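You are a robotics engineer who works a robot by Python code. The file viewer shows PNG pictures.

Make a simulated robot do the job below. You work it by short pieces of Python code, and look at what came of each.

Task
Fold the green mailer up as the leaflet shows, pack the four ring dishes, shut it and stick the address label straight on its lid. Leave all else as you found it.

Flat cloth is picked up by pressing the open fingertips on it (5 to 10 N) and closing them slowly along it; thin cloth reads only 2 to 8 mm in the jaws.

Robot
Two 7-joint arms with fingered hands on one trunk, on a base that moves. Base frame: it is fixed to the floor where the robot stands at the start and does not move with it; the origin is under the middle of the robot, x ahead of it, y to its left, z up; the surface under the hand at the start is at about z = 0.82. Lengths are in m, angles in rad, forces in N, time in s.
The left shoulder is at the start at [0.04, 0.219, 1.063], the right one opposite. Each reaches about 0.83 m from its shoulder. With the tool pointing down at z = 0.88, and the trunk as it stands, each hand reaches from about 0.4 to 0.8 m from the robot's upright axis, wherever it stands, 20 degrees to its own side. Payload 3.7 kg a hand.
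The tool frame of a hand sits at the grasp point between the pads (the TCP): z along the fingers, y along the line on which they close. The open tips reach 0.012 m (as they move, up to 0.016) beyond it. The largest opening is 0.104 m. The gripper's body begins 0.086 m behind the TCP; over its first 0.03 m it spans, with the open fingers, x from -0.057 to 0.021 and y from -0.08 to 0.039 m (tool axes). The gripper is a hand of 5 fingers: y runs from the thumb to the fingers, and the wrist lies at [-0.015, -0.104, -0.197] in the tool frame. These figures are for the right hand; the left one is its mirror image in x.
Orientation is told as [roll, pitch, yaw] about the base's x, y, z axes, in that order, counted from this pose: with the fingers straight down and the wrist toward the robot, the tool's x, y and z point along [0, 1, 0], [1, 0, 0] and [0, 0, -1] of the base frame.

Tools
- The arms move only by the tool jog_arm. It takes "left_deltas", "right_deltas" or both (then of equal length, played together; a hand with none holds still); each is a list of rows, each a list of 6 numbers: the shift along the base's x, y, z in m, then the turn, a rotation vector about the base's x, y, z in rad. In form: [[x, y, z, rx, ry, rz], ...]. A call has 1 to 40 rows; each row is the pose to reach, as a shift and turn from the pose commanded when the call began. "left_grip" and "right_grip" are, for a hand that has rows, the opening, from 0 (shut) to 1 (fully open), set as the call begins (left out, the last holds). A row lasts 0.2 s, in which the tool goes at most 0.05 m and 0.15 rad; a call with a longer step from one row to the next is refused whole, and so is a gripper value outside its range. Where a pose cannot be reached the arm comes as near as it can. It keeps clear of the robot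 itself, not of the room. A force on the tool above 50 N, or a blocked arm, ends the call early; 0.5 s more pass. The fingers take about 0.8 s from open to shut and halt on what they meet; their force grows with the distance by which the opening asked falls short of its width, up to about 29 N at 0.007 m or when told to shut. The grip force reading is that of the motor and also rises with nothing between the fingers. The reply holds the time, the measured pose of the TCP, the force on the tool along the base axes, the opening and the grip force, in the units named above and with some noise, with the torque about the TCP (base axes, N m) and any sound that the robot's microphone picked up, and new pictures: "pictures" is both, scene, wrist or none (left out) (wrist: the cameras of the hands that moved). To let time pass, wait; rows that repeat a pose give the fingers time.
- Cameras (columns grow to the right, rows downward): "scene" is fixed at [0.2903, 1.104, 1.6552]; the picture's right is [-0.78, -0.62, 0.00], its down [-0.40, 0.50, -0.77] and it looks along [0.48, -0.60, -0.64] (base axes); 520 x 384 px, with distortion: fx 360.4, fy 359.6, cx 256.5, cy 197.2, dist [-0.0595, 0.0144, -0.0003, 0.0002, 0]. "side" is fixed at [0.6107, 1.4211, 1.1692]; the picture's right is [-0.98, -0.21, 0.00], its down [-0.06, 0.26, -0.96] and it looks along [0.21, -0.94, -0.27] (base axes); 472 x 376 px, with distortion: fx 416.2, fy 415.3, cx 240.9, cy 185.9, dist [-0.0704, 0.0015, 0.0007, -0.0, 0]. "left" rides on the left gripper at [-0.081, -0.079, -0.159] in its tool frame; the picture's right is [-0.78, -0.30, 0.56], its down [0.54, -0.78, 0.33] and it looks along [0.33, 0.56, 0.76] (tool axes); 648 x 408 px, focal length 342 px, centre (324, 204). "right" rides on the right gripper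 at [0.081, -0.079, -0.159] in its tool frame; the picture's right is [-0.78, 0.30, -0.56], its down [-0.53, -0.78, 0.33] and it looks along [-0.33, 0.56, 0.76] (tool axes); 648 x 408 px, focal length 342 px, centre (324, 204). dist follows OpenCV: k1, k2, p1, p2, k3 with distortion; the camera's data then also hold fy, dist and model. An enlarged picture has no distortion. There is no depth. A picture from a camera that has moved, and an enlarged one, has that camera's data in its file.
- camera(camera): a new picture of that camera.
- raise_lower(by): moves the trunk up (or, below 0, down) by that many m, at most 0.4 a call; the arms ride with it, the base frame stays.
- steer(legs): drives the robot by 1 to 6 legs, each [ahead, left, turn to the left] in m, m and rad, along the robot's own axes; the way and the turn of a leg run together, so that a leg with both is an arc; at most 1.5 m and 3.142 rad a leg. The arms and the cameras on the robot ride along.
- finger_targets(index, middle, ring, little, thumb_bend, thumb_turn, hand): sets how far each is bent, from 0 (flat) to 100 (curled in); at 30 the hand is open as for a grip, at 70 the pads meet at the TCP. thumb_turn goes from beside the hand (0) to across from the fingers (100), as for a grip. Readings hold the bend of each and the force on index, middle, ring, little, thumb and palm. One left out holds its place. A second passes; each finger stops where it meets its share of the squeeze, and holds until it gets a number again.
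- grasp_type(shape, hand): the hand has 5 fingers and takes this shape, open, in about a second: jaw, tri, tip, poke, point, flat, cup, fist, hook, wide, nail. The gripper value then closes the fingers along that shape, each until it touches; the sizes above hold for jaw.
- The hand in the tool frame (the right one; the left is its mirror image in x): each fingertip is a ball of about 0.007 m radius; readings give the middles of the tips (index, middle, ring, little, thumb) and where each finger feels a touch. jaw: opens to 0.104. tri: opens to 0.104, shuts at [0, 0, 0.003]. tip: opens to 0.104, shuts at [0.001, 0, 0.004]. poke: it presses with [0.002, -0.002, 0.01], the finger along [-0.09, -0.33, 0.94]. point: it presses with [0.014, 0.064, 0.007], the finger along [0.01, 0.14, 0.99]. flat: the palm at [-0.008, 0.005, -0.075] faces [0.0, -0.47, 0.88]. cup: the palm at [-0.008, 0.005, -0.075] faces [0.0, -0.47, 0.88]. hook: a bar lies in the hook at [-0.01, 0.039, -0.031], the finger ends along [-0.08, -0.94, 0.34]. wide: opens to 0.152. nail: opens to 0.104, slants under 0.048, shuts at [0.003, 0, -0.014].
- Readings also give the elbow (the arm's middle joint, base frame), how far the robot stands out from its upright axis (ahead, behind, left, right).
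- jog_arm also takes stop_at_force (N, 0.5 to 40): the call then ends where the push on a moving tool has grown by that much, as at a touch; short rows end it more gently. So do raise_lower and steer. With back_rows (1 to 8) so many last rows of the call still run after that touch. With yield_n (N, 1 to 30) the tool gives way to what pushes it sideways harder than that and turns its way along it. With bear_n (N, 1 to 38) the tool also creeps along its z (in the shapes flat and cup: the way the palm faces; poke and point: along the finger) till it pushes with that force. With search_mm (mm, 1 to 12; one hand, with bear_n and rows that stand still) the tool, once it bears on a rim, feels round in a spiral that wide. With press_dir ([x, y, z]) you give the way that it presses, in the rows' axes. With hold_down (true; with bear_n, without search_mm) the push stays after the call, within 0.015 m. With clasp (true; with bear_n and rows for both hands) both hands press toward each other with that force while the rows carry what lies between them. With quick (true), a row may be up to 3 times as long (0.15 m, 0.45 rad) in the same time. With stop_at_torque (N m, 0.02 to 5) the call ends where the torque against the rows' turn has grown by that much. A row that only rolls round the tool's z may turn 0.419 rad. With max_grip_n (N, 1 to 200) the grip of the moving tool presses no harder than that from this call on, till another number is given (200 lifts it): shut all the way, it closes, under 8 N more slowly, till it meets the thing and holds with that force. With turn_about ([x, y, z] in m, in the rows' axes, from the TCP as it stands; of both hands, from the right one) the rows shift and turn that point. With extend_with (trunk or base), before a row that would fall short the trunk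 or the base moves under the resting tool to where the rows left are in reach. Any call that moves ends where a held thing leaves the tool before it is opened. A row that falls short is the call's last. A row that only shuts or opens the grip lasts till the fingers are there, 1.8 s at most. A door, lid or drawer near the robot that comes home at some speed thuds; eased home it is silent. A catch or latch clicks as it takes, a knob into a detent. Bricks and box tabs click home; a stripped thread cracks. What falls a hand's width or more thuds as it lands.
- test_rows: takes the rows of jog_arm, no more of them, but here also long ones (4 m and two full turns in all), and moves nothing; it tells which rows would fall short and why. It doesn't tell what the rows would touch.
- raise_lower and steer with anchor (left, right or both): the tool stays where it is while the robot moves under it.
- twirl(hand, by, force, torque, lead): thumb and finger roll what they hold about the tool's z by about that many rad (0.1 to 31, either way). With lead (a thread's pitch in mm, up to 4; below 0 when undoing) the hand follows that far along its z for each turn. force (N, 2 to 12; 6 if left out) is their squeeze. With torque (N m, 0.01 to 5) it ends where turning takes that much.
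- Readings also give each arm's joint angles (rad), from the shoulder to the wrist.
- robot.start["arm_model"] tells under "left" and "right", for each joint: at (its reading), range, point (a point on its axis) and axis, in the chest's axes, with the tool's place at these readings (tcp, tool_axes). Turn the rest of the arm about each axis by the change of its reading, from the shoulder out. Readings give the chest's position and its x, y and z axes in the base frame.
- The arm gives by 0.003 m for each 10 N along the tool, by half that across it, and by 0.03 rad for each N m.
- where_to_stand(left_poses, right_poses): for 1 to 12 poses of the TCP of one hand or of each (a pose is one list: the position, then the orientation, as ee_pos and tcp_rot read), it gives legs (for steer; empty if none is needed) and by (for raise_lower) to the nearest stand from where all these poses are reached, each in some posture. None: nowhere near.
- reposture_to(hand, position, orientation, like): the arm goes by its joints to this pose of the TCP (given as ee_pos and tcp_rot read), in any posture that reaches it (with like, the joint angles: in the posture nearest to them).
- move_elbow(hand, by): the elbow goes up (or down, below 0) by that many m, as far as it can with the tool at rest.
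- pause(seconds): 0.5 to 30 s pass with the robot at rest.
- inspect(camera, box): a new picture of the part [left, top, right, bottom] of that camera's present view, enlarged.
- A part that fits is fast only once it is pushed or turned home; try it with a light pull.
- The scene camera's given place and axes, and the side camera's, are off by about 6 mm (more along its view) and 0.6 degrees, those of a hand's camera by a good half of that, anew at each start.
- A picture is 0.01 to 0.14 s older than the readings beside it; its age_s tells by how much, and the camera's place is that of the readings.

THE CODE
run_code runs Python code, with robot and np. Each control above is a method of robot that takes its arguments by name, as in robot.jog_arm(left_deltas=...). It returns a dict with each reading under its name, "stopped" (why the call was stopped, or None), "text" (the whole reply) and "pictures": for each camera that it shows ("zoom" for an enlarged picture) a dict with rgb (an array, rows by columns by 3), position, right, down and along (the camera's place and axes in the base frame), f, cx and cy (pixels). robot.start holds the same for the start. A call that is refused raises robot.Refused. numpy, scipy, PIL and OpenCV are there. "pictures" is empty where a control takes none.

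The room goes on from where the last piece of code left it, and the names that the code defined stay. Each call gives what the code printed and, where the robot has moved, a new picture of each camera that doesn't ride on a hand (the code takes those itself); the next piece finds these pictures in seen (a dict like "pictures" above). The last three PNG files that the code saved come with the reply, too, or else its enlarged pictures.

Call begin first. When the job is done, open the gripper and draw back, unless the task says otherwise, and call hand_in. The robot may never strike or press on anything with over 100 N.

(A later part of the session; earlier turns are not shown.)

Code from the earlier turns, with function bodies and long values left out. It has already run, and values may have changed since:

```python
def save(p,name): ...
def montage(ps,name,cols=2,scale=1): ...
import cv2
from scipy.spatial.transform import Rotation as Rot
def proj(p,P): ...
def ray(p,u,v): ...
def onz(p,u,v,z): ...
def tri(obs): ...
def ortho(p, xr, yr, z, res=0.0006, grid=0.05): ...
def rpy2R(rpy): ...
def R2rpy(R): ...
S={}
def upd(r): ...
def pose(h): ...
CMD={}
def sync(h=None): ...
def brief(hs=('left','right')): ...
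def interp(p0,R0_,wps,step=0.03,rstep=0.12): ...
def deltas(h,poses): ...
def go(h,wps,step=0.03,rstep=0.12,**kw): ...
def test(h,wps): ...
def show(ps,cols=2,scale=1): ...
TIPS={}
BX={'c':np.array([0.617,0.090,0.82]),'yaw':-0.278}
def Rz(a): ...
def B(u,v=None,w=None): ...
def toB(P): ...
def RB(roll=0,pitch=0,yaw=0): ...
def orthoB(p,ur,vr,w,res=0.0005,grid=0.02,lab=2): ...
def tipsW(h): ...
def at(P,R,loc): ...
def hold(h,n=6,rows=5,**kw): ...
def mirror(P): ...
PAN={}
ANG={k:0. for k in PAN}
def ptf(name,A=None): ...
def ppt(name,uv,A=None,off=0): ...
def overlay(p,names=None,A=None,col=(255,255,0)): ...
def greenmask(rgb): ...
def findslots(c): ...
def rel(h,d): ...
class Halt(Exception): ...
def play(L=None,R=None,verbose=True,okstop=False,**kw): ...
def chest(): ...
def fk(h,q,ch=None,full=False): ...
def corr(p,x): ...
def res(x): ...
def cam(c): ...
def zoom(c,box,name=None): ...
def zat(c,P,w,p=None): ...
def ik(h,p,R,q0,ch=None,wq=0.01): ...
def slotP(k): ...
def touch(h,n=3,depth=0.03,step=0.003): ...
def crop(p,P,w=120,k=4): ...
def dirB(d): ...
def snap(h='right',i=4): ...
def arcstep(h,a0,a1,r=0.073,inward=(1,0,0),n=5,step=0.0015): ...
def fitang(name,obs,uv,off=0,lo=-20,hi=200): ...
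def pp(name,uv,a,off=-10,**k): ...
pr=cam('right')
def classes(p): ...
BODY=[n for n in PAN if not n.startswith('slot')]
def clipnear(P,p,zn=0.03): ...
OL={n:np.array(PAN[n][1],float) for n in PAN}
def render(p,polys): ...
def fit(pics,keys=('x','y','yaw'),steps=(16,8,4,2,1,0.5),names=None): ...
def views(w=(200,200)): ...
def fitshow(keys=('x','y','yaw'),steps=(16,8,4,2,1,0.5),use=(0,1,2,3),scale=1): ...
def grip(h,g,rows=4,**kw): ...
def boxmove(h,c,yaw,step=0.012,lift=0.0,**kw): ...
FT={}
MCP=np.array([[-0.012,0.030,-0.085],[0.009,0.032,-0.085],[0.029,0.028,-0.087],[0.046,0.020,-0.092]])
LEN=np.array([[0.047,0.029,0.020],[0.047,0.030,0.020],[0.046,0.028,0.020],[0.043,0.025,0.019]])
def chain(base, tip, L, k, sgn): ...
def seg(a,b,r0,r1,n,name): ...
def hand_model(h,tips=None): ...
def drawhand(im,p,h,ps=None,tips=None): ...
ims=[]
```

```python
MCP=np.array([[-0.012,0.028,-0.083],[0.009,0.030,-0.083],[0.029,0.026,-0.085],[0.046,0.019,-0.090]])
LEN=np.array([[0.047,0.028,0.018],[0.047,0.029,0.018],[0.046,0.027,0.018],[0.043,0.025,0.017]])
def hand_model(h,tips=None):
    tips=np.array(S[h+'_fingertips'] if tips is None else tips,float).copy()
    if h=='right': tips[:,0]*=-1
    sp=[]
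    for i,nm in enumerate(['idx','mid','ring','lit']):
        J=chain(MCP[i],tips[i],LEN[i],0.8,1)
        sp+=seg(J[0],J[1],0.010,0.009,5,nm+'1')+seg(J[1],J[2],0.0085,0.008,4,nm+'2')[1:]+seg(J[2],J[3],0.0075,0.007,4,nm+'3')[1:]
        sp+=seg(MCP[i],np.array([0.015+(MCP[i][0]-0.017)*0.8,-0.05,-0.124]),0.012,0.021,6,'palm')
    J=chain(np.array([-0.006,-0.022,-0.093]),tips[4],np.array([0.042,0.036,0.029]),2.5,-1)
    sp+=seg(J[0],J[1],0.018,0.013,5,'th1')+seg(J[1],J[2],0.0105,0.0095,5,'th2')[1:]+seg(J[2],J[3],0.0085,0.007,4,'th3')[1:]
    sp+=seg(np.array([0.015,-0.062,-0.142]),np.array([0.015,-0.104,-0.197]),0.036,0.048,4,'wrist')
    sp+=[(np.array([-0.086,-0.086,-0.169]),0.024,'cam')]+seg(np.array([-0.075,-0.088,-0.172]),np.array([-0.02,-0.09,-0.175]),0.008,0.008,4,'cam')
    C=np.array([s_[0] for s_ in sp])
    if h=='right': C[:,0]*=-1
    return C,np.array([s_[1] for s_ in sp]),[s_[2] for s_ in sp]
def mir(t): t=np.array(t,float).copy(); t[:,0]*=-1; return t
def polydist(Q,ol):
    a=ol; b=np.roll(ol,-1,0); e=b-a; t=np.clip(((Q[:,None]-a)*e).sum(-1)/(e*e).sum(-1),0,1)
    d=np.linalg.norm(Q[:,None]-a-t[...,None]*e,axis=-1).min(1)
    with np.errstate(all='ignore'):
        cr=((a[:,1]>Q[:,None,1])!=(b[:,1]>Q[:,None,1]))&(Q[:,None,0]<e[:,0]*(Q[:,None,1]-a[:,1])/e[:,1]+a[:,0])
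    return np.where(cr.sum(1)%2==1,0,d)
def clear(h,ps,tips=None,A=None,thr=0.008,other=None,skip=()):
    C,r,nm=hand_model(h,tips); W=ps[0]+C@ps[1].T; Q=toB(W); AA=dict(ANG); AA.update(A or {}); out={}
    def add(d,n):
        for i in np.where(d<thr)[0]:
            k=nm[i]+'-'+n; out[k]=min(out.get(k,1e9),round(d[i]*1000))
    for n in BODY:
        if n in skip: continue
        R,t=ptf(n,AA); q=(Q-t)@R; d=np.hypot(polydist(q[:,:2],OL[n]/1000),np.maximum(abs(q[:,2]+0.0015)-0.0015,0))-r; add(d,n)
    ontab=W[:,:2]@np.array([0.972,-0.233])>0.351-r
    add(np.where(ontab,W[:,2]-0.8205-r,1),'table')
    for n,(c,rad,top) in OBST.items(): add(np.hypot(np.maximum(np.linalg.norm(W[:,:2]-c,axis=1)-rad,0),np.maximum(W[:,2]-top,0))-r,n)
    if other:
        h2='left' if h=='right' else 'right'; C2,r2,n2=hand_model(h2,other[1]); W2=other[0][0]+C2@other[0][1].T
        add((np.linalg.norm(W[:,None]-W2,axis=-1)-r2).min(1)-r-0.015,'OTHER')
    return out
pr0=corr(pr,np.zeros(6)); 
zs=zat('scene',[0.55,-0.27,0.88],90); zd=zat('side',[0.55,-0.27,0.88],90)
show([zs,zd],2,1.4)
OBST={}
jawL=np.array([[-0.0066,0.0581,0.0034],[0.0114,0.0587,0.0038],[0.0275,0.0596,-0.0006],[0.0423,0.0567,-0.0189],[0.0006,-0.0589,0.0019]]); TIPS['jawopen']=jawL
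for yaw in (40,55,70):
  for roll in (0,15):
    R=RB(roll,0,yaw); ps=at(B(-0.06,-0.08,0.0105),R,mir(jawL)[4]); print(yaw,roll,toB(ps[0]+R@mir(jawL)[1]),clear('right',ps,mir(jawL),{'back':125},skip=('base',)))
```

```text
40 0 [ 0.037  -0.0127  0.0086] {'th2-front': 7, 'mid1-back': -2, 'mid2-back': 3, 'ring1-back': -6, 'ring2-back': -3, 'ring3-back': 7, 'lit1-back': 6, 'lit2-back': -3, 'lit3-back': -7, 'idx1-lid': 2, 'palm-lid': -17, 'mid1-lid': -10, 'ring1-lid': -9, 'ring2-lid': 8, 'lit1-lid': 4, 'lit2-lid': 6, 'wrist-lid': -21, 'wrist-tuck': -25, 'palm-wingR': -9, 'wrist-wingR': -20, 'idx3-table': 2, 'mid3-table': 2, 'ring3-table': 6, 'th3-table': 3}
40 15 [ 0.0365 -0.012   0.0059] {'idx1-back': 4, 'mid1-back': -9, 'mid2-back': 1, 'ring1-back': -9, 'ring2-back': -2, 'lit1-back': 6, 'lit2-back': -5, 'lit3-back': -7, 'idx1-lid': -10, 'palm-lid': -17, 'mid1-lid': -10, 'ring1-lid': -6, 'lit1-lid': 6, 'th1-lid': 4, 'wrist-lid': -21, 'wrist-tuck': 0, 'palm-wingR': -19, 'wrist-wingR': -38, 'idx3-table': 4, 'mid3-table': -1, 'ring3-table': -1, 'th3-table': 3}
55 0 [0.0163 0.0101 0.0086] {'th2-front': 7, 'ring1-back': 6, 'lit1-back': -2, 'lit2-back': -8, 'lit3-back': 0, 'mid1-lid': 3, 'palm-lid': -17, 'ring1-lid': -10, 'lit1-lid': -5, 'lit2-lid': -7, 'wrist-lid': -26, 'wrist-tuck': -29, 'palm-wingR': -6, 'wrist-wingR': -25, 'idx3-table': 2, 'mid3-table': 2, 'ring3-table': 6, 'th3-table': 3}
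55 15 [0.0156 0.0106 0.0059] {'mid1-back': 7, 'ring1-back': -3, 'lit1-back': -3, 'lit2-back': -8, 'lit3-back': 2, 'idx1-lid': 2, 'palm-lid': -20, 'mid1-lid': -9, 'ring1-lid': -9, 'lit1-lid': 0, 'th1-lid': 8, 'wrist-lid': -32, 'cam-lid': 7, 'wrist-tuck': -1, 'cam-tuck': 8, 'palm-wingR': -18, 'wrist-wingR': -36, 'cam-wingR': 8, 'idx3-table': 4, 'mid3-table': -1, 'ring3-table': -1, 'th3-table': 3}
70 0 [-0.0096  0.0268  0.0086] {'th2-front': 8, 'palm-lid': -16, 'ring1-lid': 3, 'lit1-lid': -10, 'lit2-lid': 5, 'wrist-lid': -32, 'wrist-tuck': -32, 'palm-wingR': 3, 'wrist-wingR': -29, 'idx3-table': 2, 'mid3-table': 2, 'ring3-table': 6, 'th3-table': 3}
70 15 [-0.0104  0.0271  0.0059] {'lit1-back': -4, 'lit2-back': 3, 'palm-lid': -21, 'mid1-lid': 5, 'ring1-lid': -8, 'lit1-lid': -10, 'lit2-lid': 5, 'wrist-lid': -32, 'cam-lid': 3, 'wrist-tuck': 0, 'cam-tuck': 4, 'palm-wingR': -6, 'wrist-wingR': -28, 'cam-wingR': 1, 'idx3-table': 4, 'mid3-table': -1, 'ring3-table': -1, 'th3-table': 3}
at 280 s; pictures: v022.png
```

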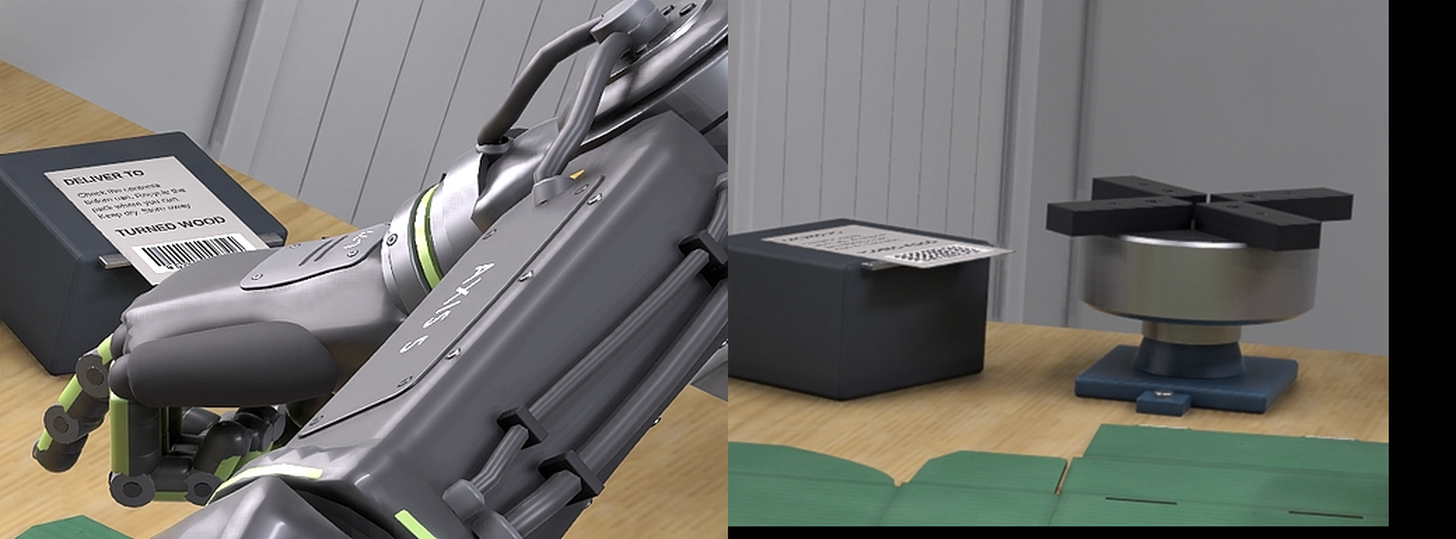

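```python
OBST={'chuck':(np.array([0.475,-0.275]),0.095,0.925),'disp':(np.array([0.68,-0.27]),0.095,0.895)}
def fingers(h,n=3,tol=4,**kw):
    idx={'index':0,'middle':1,'ring':2,'little':3,'thumb_bend':4,'thumb_turn':5}
    for i in range(n):
        upd(robot.finger_targets(hand=h,**kw))
        if all(abs(S[h+'_bend'][idx[k]]-v)<=tol for k,v in kw.items()): break
    print(h,S[h+'_bend'],S[h+'_fingertips'])
def shape(h,sh,g=None):
    upd(robot.grasp_type(shape=sh,hand=h))
    if g is not None: grip(h,g,5)
    else: upd(robot.pause(seconds=0.6))
go('left',(B(0.1,0.2,0.2),RB(0,0,0)))
shape('left','nail',0.4); fingers('left',thumb_bend=35,thumb_turn=25)
shape('right','jaw')
RR=RB(6,3,12); MID=mir(jawL)[1]
ps=at(B(-0.012,0.0,0.0105),RR,MID); print(toB(ps[0]+mir(jawL)@RR.T)); print(clear('right',ps,mir(jawL),{'back':125},skip=('base',)))
IX=np.array(S['left_fingertips'][0])
pA=at(B(0.30,0.139,0.008),RB(0,0,5),IX); print(clear('left',pA)); print(test('left',[pA]))
print(test('right',[ps]))
```

```text
left [64.0, 93.0, 95.0, 96.0, 34.0, 90.0] [[-0.001, 0.0279, -0.0137], [0.0095, -0.0032, -0.0469], [0.0246, -0.0078, -0.0542], [0.0373, -0.0078, -0.0618], [-0.0245, -0.0517, 0.0009]]
[[-0.0162  0.0174  0.0128]
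 [-0.012  -0.      0.0105]
 [-0.0076 -0.0159  0.0131]
 [-0.0061 -0.0326  0.0299]
 [-0.1289 -0.0141  0.0197]]
{'idx3-table': 6, 'mid3-table': 3, 'ring3-table': 6}
{'th3-lid': -6, 'th3-wingL': -2, 'idx2-table': 6, 'idx3-table': 1, 'th3-table': -12}
every row is in reach
left fingertips at the last pose, as now bent (base frame): [[0.801, 0.248, 0.828], [0.77, 0.258, 0.861], [0.766, 0.274, 0.869], [0.765, 0.286, 0.876], [0.717, 0.217, 0.814]]
every row is in reach
right fingertips at the last pose, as now bent (base frame): [[0.473, 0.162, 0.834], [0.474, 0.145, 0.832], [0.477, 0.129, 0.834], [0.474, 0.112, 0.851], [0.355, 0.144, 0.841]]
at 291 s; pictures: scene, side
```

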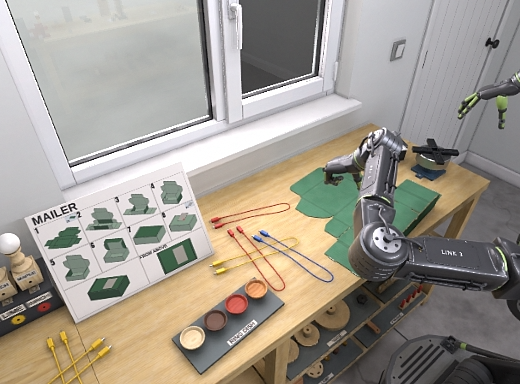

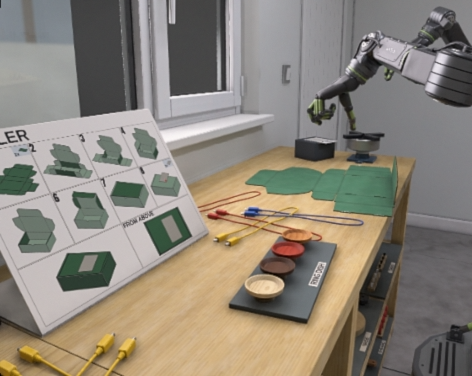

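```python
for i in range(4):
    r=upd(robot.finger_targets(hand='left',thumb_bend=35,thumb_turn=10)); print(S['t'],S['left_bend'],S['left_fingertips'][4])
upd(robot.pause(seconds=2)); print(S['t'],S['left_bend'],S['left_fingertips'][4])
print(clear('left',pA))
```

```text
292.5 [64.0, 93.0, 95.0, 96.0, 33.0, 74.0] [-0.0414, -0.0578, -0.0035]
293.8 [64.0, 93.0, 95.0, 96.0, 34.0, 69.0] [-0.0504, -0.0558, -0.007]
294.8 [64.0, 93.0, 95.0, 96.0, 33.0, 65.0] [-0.0551, -0.0542, -0.0091]
295.8 [64.0, 93.0, 95.0, 96.0, 34.0, 59.0] [-0.062, -0.0548, -0.0144]
297.8 [64.0, 93.0, 95.0, 96.0, 33.0, 46.0] [-0.0786, -0.0498, -0.026]
{'idx2-table': 6, 'idx3-table': 1}
at 298 s; pictures: scene, side
```

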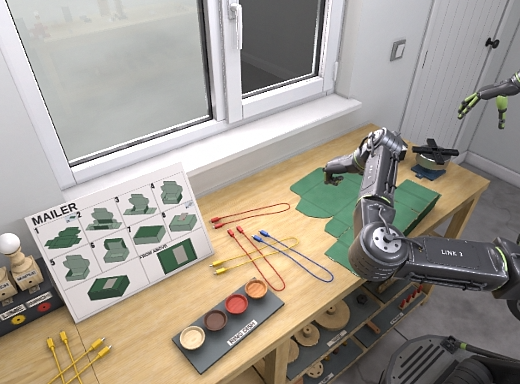

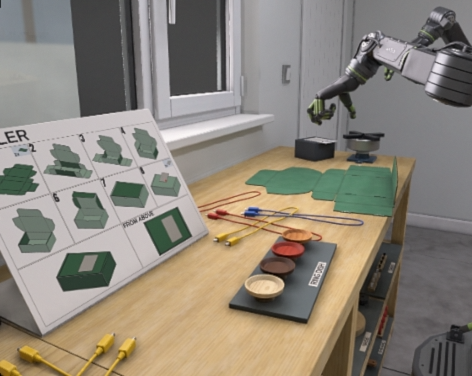

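```python
go('right',[at(B(-0.012,0.0,0.15),RR,MID),at(B(-0.012,0.0,0.025),RR,MID)])
touch('right'); hold('right',13); print(S['right_elbow'],S['left_bend'])
V=views(); fit(V,('x','y','yaw'),(2,1,0.5))
RA=RB(0,0,8)
go('left',[at(B(0.303,0.141,0.08),RA,IX),at(B(0.303,0.141,0.02),RA,IX)])
touch('left',2); play(L=[CMD['left']]*4,bear_n=3); brief(); print(toB(tipsW('left')[0]),S['left_touch'],S['left_fingertips'][0])
d=np.array([-0.95,-0.31,0])
ims=[]; snap('left',0)
for dd in (0.010,0.004,0.002,0.002,0.002):
    go('left',rel('left',d*dd),step=0.0012,bear_n=3); brief(['left']); print(toB(tipsW('left')[0]),S['left_touch'][0]); snap('left',0)
    if np.dot(S['left_contact_force'],dirB(d))<-3.6: break
show(ims,3)
```

```text
right pos [0.4167 0.1512 0.8386] rpy [0.097 0.03  0.094] F [-1.6, -2.2, 13.7] w 0.0984 ff [0.1, 12.7, 0.0, 0.1, 0.0, 0.1]
[0.2659, -0.1813, 1.0525] [64.0, 93.0, 95.0, 96.0, 33.0, 10.0]
fit c [0.4872 0.1418 0.8205] yaw -0.1100 {}
left pos [0.7749 0.2474 0.8133] rpy [ 0.004 -0.007  0.035] F [0.8, 0.9, 3.7] w 0.1138 ff [3.5, 0.1, 0.0, 0.0, 0.0, 0.0]
right pos [0.4165 0.1511 0.8389] rpy [0.099 0.03  0.094] F [-4.5, -2.0, 13.1] w 0.0992 ff [0.0, 12.9, 0.1, 0.0, 0.0, 0.1]
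[0.3024 0.1396 0.0069] [[-0.0054, 0.0234, -0.0071], None, None, None, None] [-0.001, 0.0283, -0.0139]
left pos [0.7643 0.2449 0.8137] rpy [ 0.004 -0.009  0.035] F [1.1, 0.5, 4.0] w 0.114 ff [3.1, 0.0, 0.0, 0.1, 0.0, 0.1]
[0.2921 0.1359 0.0074] [-0.0047, 0.0244, -0.0051]
left pos [0.7625 0.2444 0.8128] rpy [ 0.004 -0.009  0.035] F [0.9, 0.7, 3.0] w 0.1141 ff [3.5, 0.0, 0.1, 0.0, 0.1, 0.0]
[0.29   0.1353 0.007 ] [-0.003, 0.0252, -0.0071]
left pos [0.7605 0.2445 0.8129] rpy [ 0.005 -0.009  0.035] F [1.8, 0.2, 3.5] w 0.1147 ff [4.0, 0.1, 0.1, 0.0, 0.0, 0.0]
[0.288  0.1352 0.0071] [-0.0037, 0.0257, -0.0078]
left pos [0.7587 0.2433 0.8143] rpy [ 0.006 -0.008  0.037] F [3.2, 0.0, 3.0] w 0.1157 ff [4.8, 0.0, 0.0, 0.0, 0.1, 0.0]
[0.2898 0.1349 0.0086] [-0.0024, 0.0272, -0.0094]
left pos [0.7566 0.2439 0.8137] rpy [ 0.004 -0.008  0.034] F [4.3, 0.3, 3.2] w 0.1168 ff [5.1, 0.1, 0.0, 0.1, 0.1, 0.0]
[0.2895 0.1348 0.0077] [-0.001, 0.0292, -0.0077]
at 317 s; pictures: scene, side, v023.png
```

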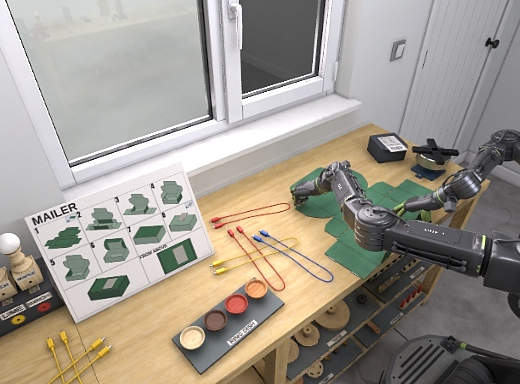

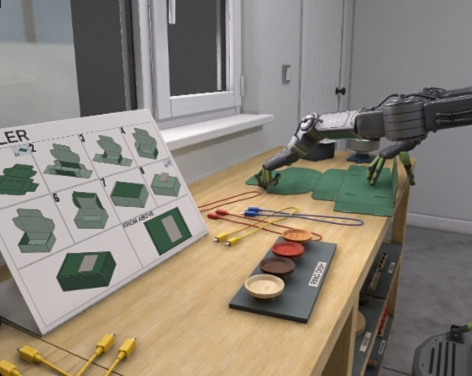

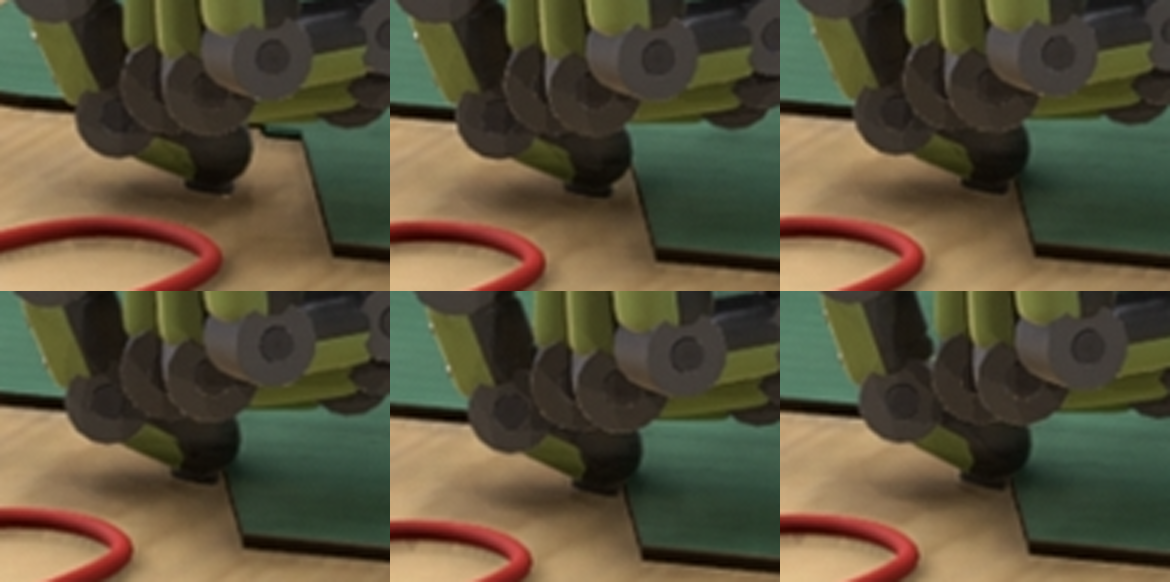

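```python
def hinge(name):
    par,ol,hp,ax=PAN[name]; Rp,tp=ptf(par); return B(Rp@np.array([*hp,0])/1000+tp), Rz(BX['yaw'])@Rp@np.array([*ax,0.])
def arcrows(h,name,da,loc,frac,n):
    hp,ax=hinge(name); p,R=CMD[h]; tip=p+R@loc; out=[]
    for i in range(1,n+1):
        a=np.radians(da)*i/n; Ri=Rot.from_rotvec(ax*a*frac).as_matrix()@R
        out.append(at(hp+Rot.from_rotvec(ax*a).as_matrix()@(tip-hp),Ri,loc))
    return out
def lift(h,name,a0,a1,loc,d,n=4,frac=0.0,rows=8,fi=0):
    hp,ax=hinge(name); dd=Rot.from_rotvec(ax*np.radians((a0+a1)/2)).as_matrix()@np.array(dirB(d))
    play(**{('L' if h=='left' else 'R'):arcrows(h,name,a1-a0,loc,frac,rows)},bear_n=n,press_dir=list(map(float,dd)))
    print(a1,'F',S[h+'_contact_force'],S[h+'_finger forces'],'tip',toB(tipsW(h)[fi]))
    return S[h+'_finger forces'][fi]>1.2
ims=[]
for a0,a1 in ((0,2),(2,6),(6,12),(12,20),(20,28)):
    ok=lift('left','back',a0,a1,IX,d,4,0.33,10); snap('left',0)
    if not ok: break
brief()
show(ims,3)
```

```text
2 F [3.5, -0.1, -0.7] [4.2, 0.0, 0.0, 0.1, 0.0, 0.0] tip [0.2898 0.1361 0.0114]
6 F [3.5, -0.9, -1.0] [4.1, 0.0, 0.1, 0.0, 0.0, 0.0] tip [0.2856 0.1351 0.0251]
12 F [3.5, 0.1, 0.1] [2.5, 0.1, 0.0, 0.0, 0.0, 0.0] tip [0.283  0.1364 0.0448]
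20 F [0.0, -0.4, 0.3] [0.0, 0.0, 0.0, 0.0, 0.1, 0.0] tip [0.2596 0.1303 0.0691]
left pos [0.7284 0.2416 0.8749] rpy [-0.013 -0.119  0.037] F [0.0, -0.4, 0.3] w 0.118 ff [0.0, 0.0, 0.0, 0.0, 0.1, 0.0]
right pos [0.4167 0.1509 0.8386] rpy [0.095 0.025 0.095] F [-2.5, -1.3, 14.1] w 0.0991 ff [0.0, 13.3, 0.1, 0.0, 0.1, 0.1]
at 326 s; pictures: scene, side, v024.png
```

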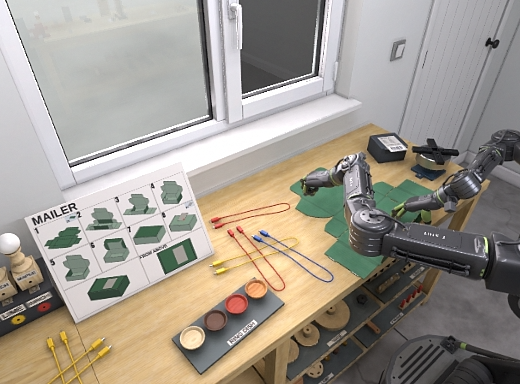

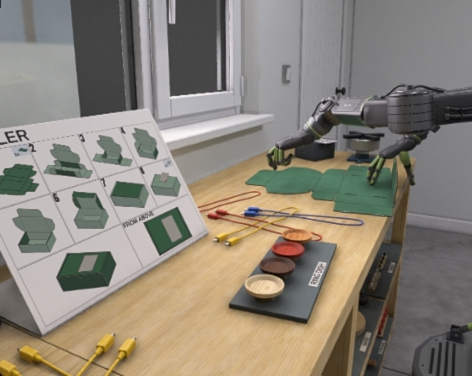

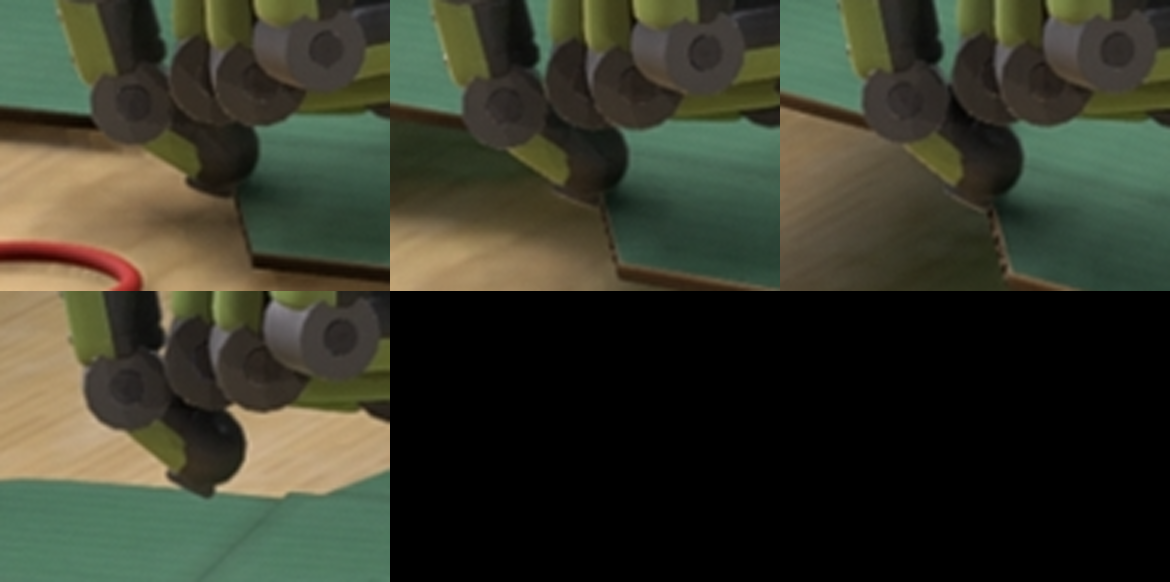

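```python
print(S['left_bend'],S['left_fingertips'][0])
go('left',rel('left',[0.0,0.0,0.03]))
zd=zat('side',B(0.28,0.14,0.0),79); 
V=views(); fit(V+[zd],('x','y','yaw','back'),(2,1,0.5))
show([zd,overlay(zd),overlay(V[0]),overlay(V[1])],2,1.2)
```

```text
[57.0, 93.0, 95.0, 96.0, 33.0, 10.0] [-0.0001, 0.0327, -0.0109]
fit c [0.4872 0.1418 0.8205] yaw -0.1100 {'back': 0.0}
at 327 s; pictures: scene, side, v025.png
```

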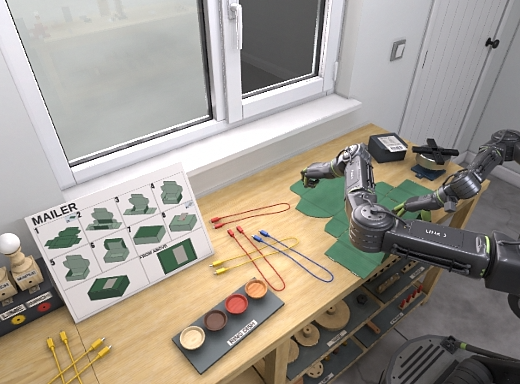

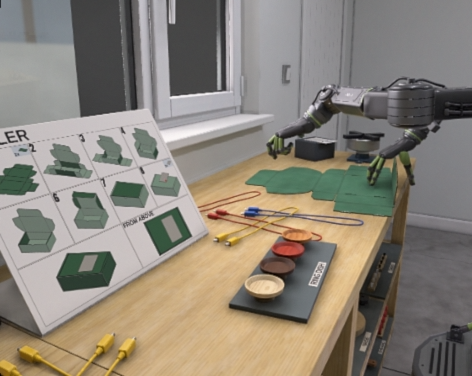

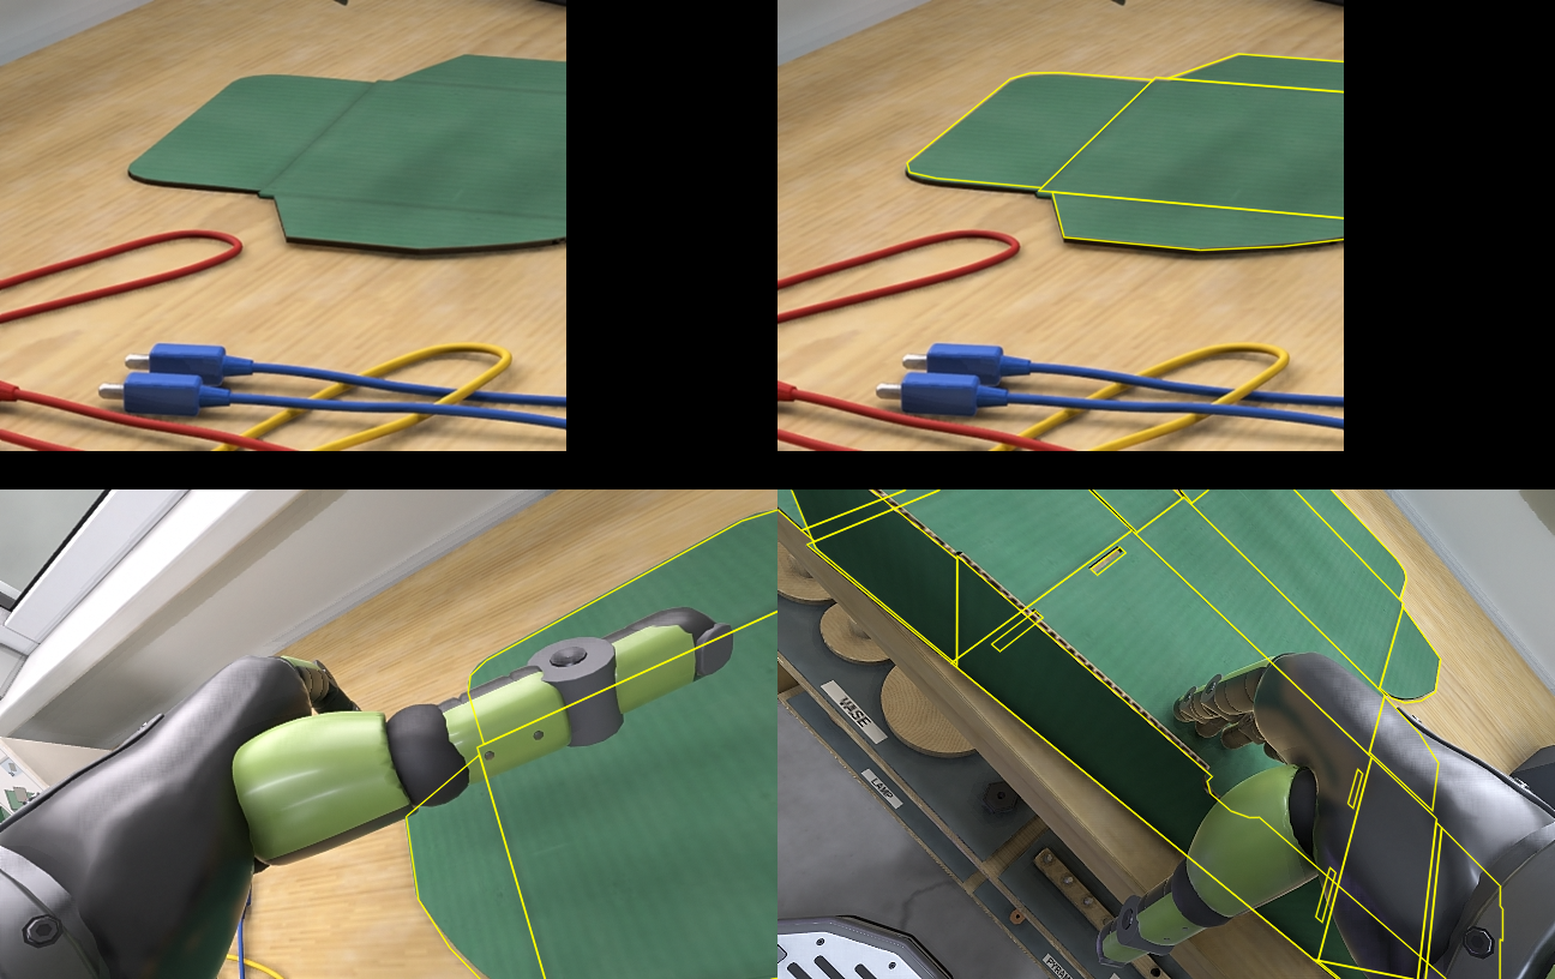

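```python
grip('left',0.4,2,max_grip_n=200); shape('left','nail',0.35); print(S['left_bend'],S['left_fingertips'])
IX=np.array(S['left_fingertips'][0]); RA=RB(0,4.5,12)
go('left',[at(B(0.303,0.141,0.06),RA,IX),at(B(0.303,0.141,0.02),RA,IX)])
touch('left',2); play(L=[CMD['left']]*4,bear_n=3); brief(['left']); print(toB(tipsW('left')[0]),S['left_touch'])
ims=[]
for dd in (0.011,0.003,0.002,0.002,0.002,0.002):
    go('left',rel('left',d*dd),step=0.0012,bear_n=3); print(S['left_contact_force'],toB(tipsW('left')[0]),S['left_touch'][0])
    if np.dot(S['left_contact_force'],dirB(d))<-3.2: break
snap('left',0)
for a0,a1 in ((0,2),(2,6),(6,11),(11,16),(16,22)):
    ok=lift('left','back',a0,a1,IX,d,3.5,-0.2,10); snap('left',0); print(S['left_fingertips'][0],S['left_touch'][0])
    if not ok: break
show(ims,3)
```

```text
[67.0, 93.0, 95.0, 96.0, 46.0, 100.0] [[-0.0025, 0.0254, -0.0138], [0.0088, -0.0042, -0.0474], [0.0246, -0.0078, -0.0542], [0.0354, -0.0083, -0.0626], [-0.0012, -0.026, -0.0152]]
left pos [0.7785 0.2482 0.8147] rpy [-0.007  0.076  0.098] F [0.5, 0.6, 3.3] w 0.0364 ff [3.5, 0.0, 0.0, 0.1, 0.0, 0.0]
[0.3041 0.1409 0.006 ] [[-0.0045, 0.0221, -0.0069], None, None, None, None]
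[-0.2, 0.0, 2.7] [0.294  0.1374 0.006 ] [-0.0049, 0.0216, -0.0063]
[0.3, 0.4, 3.2] [0.2889 0.1361 0.0059] [-0.0055, 0.0225, -0.0075]
[2.0, -0.7, 3.1] [0.2895 0.1372 0.0065] [-0.0043, 0.0228, -0.0068]
[3.2, 0.4, 2.5] [0.2893 0.1377 0.0068] [-0.0023, 0.0235, -0.0083]
2 F [5.1, 0.2, -1.4] [4.9, 0.0, 0.0, 0.1, 0.0, 0.1] tip [0.2881 0.1381 0.0121]
[-0.0019, 0.025, -0.0145] [-0.0056, 0.0208, -0.0077]
6 F [3.4, 0.5, -0.8] [2.7, 0.0, 0.1, 0.0, 0.0, 0.0] tip [0.2874 0.1372 0.0273]
[-0.0019, 0.025, -0.0145] [-0.0046, 0.022, -0.0057]
11 F [4.7, 1.4, -0.1] [4.4, 0.0, 0.0, 0.0, 0.0, 0.0] tip [0.285  0.1377 0.0461]
[-0.0019, 0.025, -0.0145] [-0.0049, 0.022, -0.0055]
16 F [0.0, 0.9, 0.3] [0.1, 0.0, 0.0, 0.0, 0.0, 0.0] tip [0.2799 0.1365 0.0651]
[-0.0019, 0.025, -0.0145] [-0.0049, 0.022, -0.0055]
at 351 s; pictures: scene, side, v026.png
```

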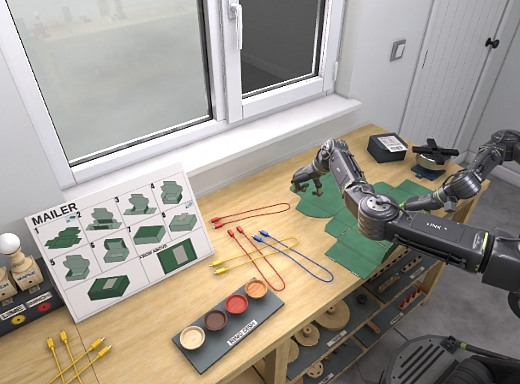

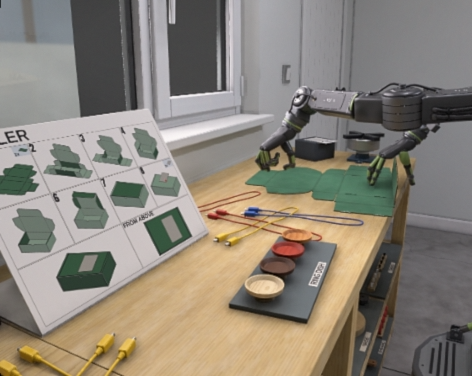

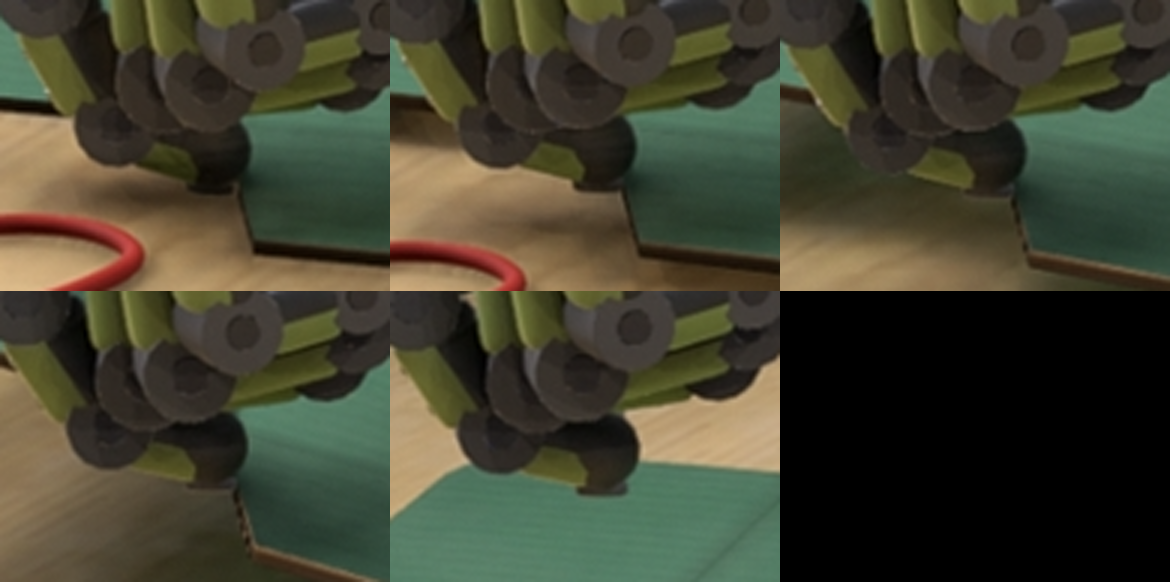

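```python
hold('right',18)
RA=RB(0,2,12)
go('left',[at(B(0.303,0.141,0.06),RA,IX),at(B(0.303,0.141,0.018),RA,IX)])
touch('left',2); play(L=[CMD['left']]*4,bear_n=3); brief(['left']); print(toB(tipsW('left')[0]),S['left_touch'])
ims=[]
for dd in (0.012,0.003,0.002,0.002,0.002,0.002,0.002):
    go('left',rel('left',d*dd),step=0.0012,bear_n=3); print(S['left_contact_force'],toB(tipsW('left')[0]),S['left_touch'][0])
    if np.dot(S['left_contact_force'],dirB(d))<-5.5: break
snap('left',0)
for a0,a1 in ((0,4),(4,24),(24,44)):
    ok=lift('left','back',a0,a1,IX,d,7,0.0,8); print(S['left_fingertips'][0],S['left_touch'][0])
    if not ok: break
snap('left',0); brief()
show(ims,3)
```

```text
right pos [0.4181 0.1521 0.8362] rpy [0.095 0.012 0.094] F [-3.9, -1.6, 19.5] w 0.1041 ff [0.1, 20.0, 0.0, 0.0, 0.0, 0.0]
left pos [0.7772 0.2475 0.815 ] rpy [0.003 0.037 0.096] F [-0.4, 1.0, 3.4] w 0.0363 ff [0.7, 0.0, 0.0, 0.1, 2.5, 0.1]
[0.302  0.1402 0.0081] [[-0.0051, 0.023, -0.0058], None, None, None, [0.0004, -0.0226, -0.0084]]
[-0.1, -0.1, 2.0] [0.2898 0.1373 0.0082] None
[2.8, -0.7, 3.2] [0.2883 0.1358 0.0074] [-0.0016, 0.0222, -0.0091]
[5.6, 0.0, 1.5] [0.288  0.1368 0.008 ] [-0.0028, 0.022, -0.0078]
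[5.1, -0.4, 3.7] [0.2875 0.1371 0.0081] [-0.0021, 0.0249, -0.0076]
[9.5, 0.6, 3.1] [0.2866 0.1367 0.0093] [-0.0018, 0.0256, -0.0075]
4 F [6.7, 0.8, 1.1] [7.5, 0.0, 0.0, 0.1, 0.0, 0.0] tip [0.2844 0.1379 0.0214]
[-0.0019, 0.0241, -0.0142] [-0.0036, 0.0202, -0.0071]
24 F [5.9, 1.3, 1.5] [5.7, 0.0, 0.0, 0.0, 0.1, 0.0] tip [0.2652 0.1375 0.0909]
[-0.0024, 0.0257, -0.014] [-0.0042, 0.022, -0.0073]
44 F [-0.6, 0.4, -0.2] [0.0, 0.0, 0.0, 0.0, 0.0, 0.1] tip [0.2168 0.1326 0.1452]
[-0.0024, 0.0257, -0.014] [-0.0042, 0.022, -0.0073]
left pos [0.691  0.2497 0.9526] rpy [0.003 0.035 0.096] F [-0.6, 0.4, -0.2] w 0.0357 ff [0.0, 0.0, 0.0, 0.0, 0.0, 0.1]
right pos [0.4185 0.1515 0.8358] rpy [0.095 0.015 0.093] F [-2.9, -0.5, 18.5] w 0.104 ff [0.0, 18.7, 0.0, 0.0, 0.1, 0.1]
at 369 s; pictures: scene, side, v027.png
```

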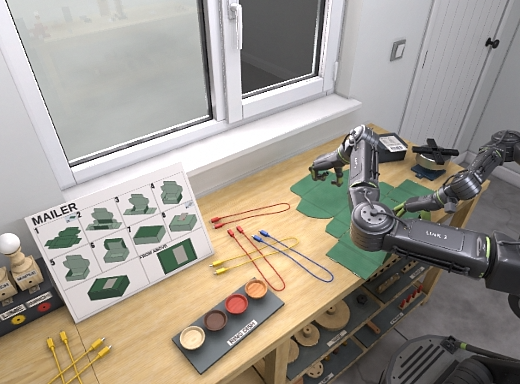

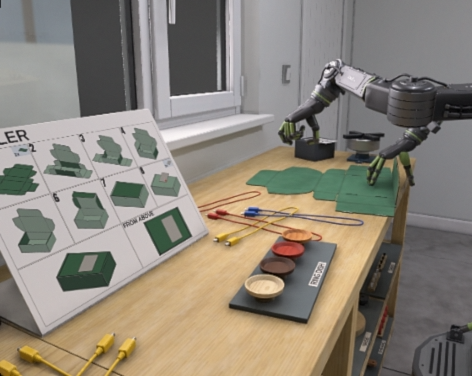

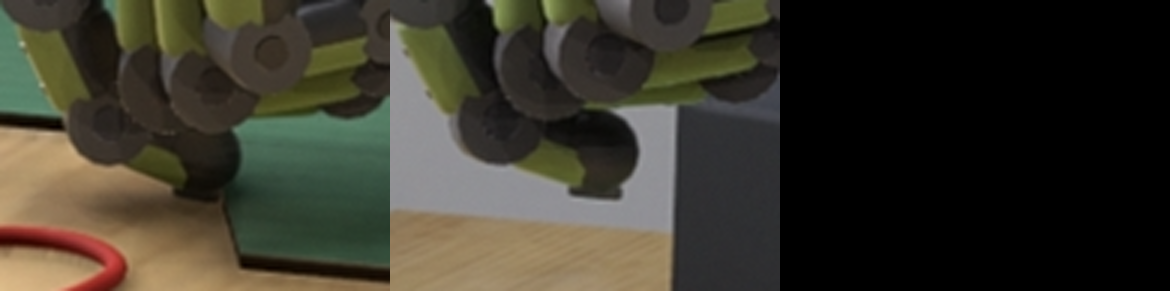

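```python
zd=zat('side',B(0.24,0.1,0.0),100); 
V=views(); fit(V+[zd],('x','y','yaw','back','lid','wingL','tuck'),(2,1,0.5))
show([zd,overlay(zd),overlay(V[0]),overlay(V[1])],2,1.2)
```

```text
fit c [0.4846 0.1405 0.8205] yaw -0.1050 {'back': 0.0, 'lid': 0.0, 'wingL': 0.0, 'tuck': -0.8}
at 369 s; pictures: v028.png
```

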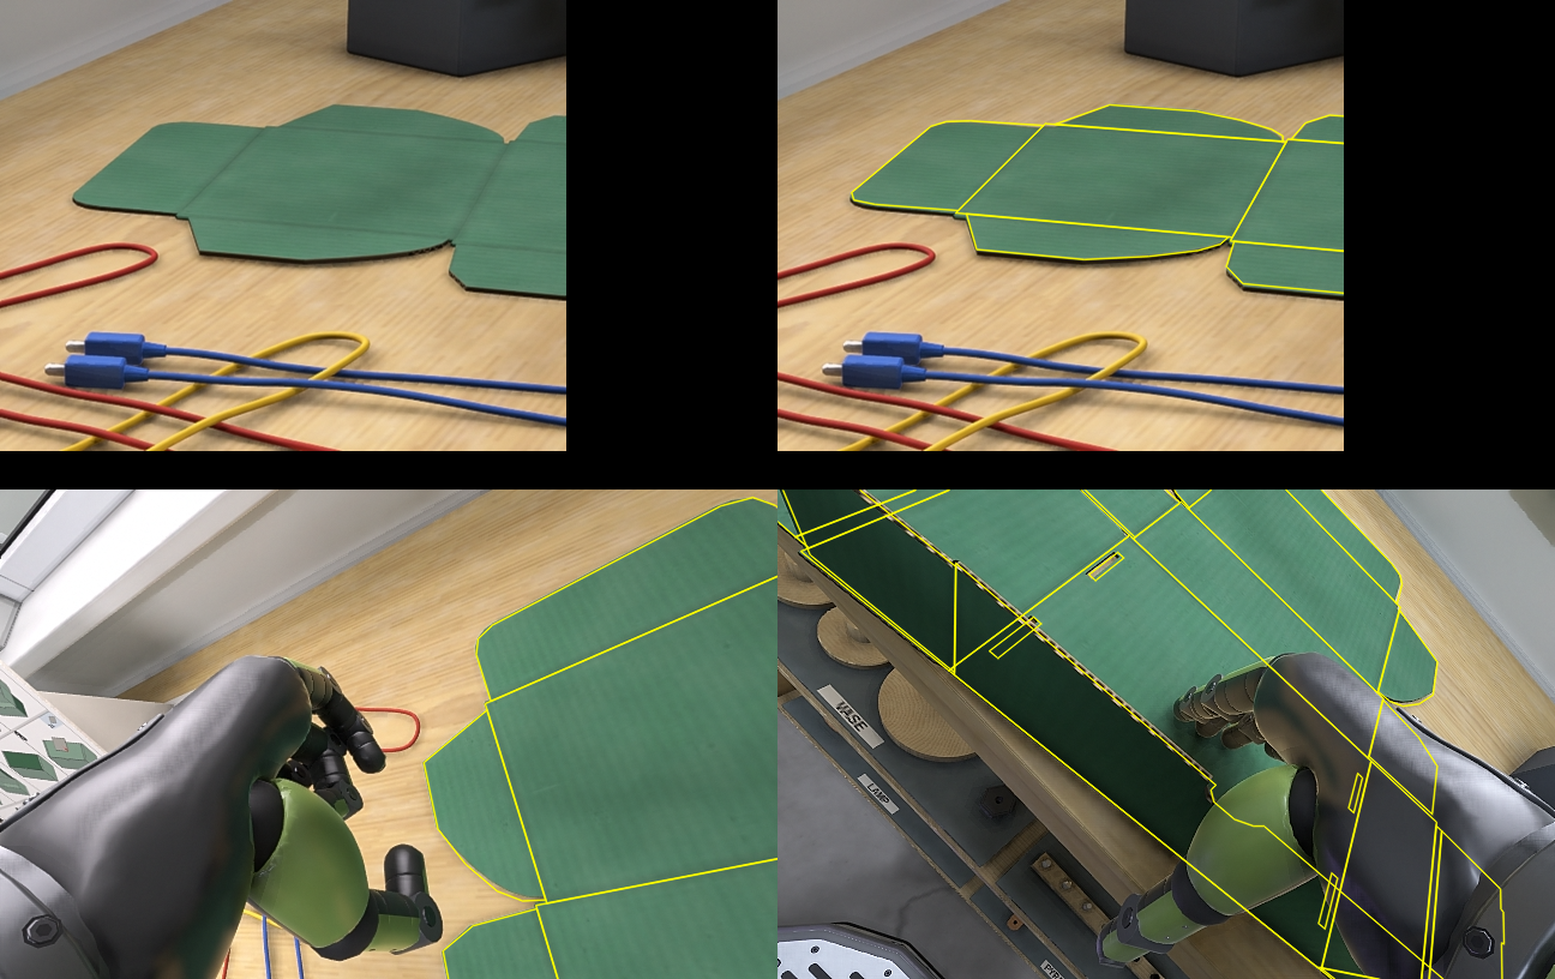

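```python
ANG['tuck']=0
go('left',(B(0.24,0.17,0.15),RB(0,0,0)))
shape('left','hook'); print(S['left_bend'],S['left_fingertips'])
upd(robot.finger_targets(hand='left',thumb_bend=35,thumb_turn=12))
go('right',rel('right',[0,0,0.11]),step=0.02); sync('right')
go('right',(B(-0.081,0.0,0.13),RB()),right_grip=0.45)
go('right',(B(-0.081,0.0,0.04),RB()),step=0.015)
grip('right',0,5,max_grip_n=12); brief(['right'])
upd(robot.pause(seconds=3))
print(S['left_bend'],S['left_fingertips'])
HK=np.array(S['left_fingertips']); IX=HK[0]
RRh=RB(6,3,12); psR=at(B(-0.012,-0.02,0.0105),RRh,MID)
for a,pit,dep in((5,0,12),(25,-5,15),(50,-12,22),(75,-22,22),(100,-35,22),(125,-50,22)):
    ps=at(pp('back',(286-dep,128),a),RB(0,pit,-5),IX)
    print(a,clear('left',ps,None,{'back':a},other=(psR,mir(jawL))),test('left',[ps]).split('\n')[0][:100])
```

```text
[59.0, 52.0, 58.0, 67.0, 76.0, 14.0] [[-0.009, 0.0331, -0.0168], [0.0094, 0.0371, -0.0098], [0.0277, 0.0311, -0.0148], [0.0468, 0.0223, -0.0314], [-0.0499, 0.0483, -0.0412]]
  !! right off by 0.0111 m 0.047 rad
right pos [0.4055 0.1501 0.8607] rpy [-0.002 -0.006 -0.096] F [0.0, 0.9, 0.0] w 0.0006 ff [4.8, 2.8, 2.2, 0.3, 10.1, 0.0]
[59.0, 52.0, 58.0, 67.0, 35.0, 12.0] [[-0.009, 0.0331, -0.0168], [0.0094, 0.0371, -0.0098], [0.0277, 0.0311, -0.0148], [0.0468, 0.0223, -0.0314], [-0.1033, -0.0307, -0.0619]]
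5 {'th2-lid': 7, 'idx2-wingL': -3, 'idx3-wingL': -3, 'mid2-wingL': 8, 'mid3-wingL': 5, 'ring3-wingL': 2, 'lit3-wingL': 8, 'idx3-table': 4, 'mid2-table': 5, 'mid3-table': -3, 'ring3-table': 2} every row is in reach
25 {'idx2-wingL': 0, 'idx3-wingL': 0, 'mid3-wingL': 7, 'ring3-wingL': 2} every row is in reach
50 {'idx1-wingL': 8, 'idx2-wingL': 0, 'idx3-wingL': 0, 'mid2-wingL': 7, 'ring2-wingL': 7, 'ring3-wingL': 3, 'lit3-wingL': 7} every row is in reach
75 {'idx2-wingL': 6, 'idx3-wingL': 0, 'ring3-wingL': 3, 'lit3-wingL': 7} every row is in reach
100 {'idx3-wingL': 0, 'ring3-wingL': 2, 'lit3-wingL': 8, 'cam-OTHER': 1} every row is in reach
125 {'idx3-wingL': 0, 'mid3-wingL': 7, 'ring3-wingL': 1, 'lit3-wingL': 8} left hand would fall short: row 1 (row 1: joint 4 at its end (1 is at the shoulder); short by 0.052
at 385 s; pictures: scene, side
```

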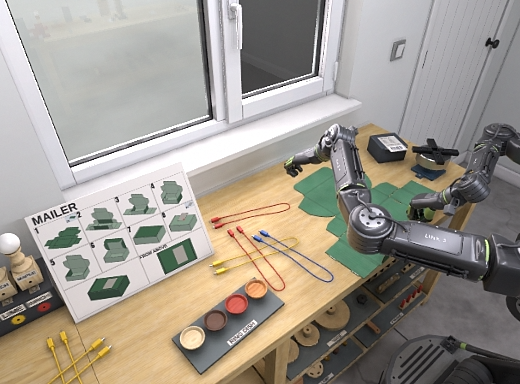

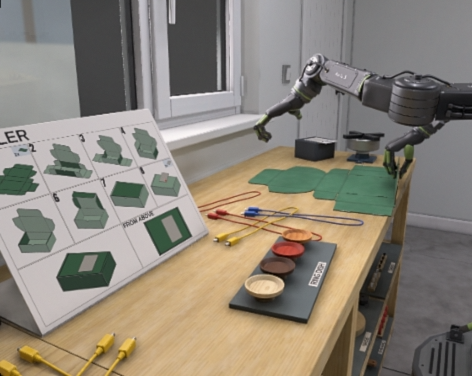

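```python
PIV=B(0.366,0,0); AXV=Rz(BX['yaw'])[:,1]
def tilt(ps,a,frac=1):
    Rr=Rot.from_rotvec(AXV*np.radians(a)).as_matrix(); return (PIV+Rr@(ps[0]-PIV),Rot.from_rotvec(AXV*np.radians(a)*frac).as_matrix()@ps[1])
for T in (18,22):
  for pit in (0,8,14):
    R=RB(0,pit,0); C,r,nm=hand_model('left'); low=((C-IX)@R.T)[:,2]-r
    w=-low.min()+0.003
    for u in (0.305,0.28):
        ps=at(B(u,0.128,w),R,IX); c=clear('left',tilt(ps,-T),None,thr=0.004); print(T,pit,u,round(w,4),{k:v for k,v in c.items() if 'table' not in k},test('left',[ps]).split('\n')[0][:40])
```

```text
18 0 0.305 0.017 {'th1-lid': 3, 'th2-lid': -10, 'th3-lid': -7} every row is in reach
18 0 0.28 0.017 {'th1-lid': -5, 'th2-lid': -10, 'th3-lid': -6, 'idx2-wingL': -1, 'idx3-wingL': -3, 'th1-wingL': 3} every row is in reach
18 8 0.305 0.0175 {'th2-lid': -6, 'th3-lid': 4} every row is in reach
18 8 0.28 0.0175 {'th2-lid': -8, 'th3-lid': -4, 'idx2-wingL': 0, 'idx3-wingL': -2} every row is in reach
18 14 0.305 0.0178 {'th2-lid': 1} every row is in reach
18 14 0.28 0.0178 {'th2-lid': -6, 'th3-lid': 3, 'idx2-wingL': 1, 'idx3-wingL': -1} every row is in reach
22 0 0.305 0.017 {'th1-lid': -7, 'th2-lid': -10, 'th3-lid': -8, 'th1-wingL': 1} every row is in reach
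22 0 0.28 0.017 {'th1-lid': -12, 'th2-lid': -4, 'th3-lid': -7, 'idx2-wingL': -1, 'idx3-wingL': 2, 'th1-wingL': -7} every row is in reach
22 8 0.305 0.0175 {'th2-lid': -9, 'th3-lid': -6} every row is in reach
22 8 0.28 0.0175 {'th1-lid': -4, 'th2-lid': -10, 'th3-lid': -7, 'idx2-wingL': 1, 'idx3-wingL': 3, 'th1-wingL': 4} every row is in reach
22 14 0.305 0.0178 {'th2-lid': -8, 'th3-lid': 2} every row is in reach
22 14 0.28 0.0178 {'th2-lid': -10, 'th3-lid': -8, 'idx2-wingL': 3} every row is in reach
at 385 s; pictures: scene, side
```

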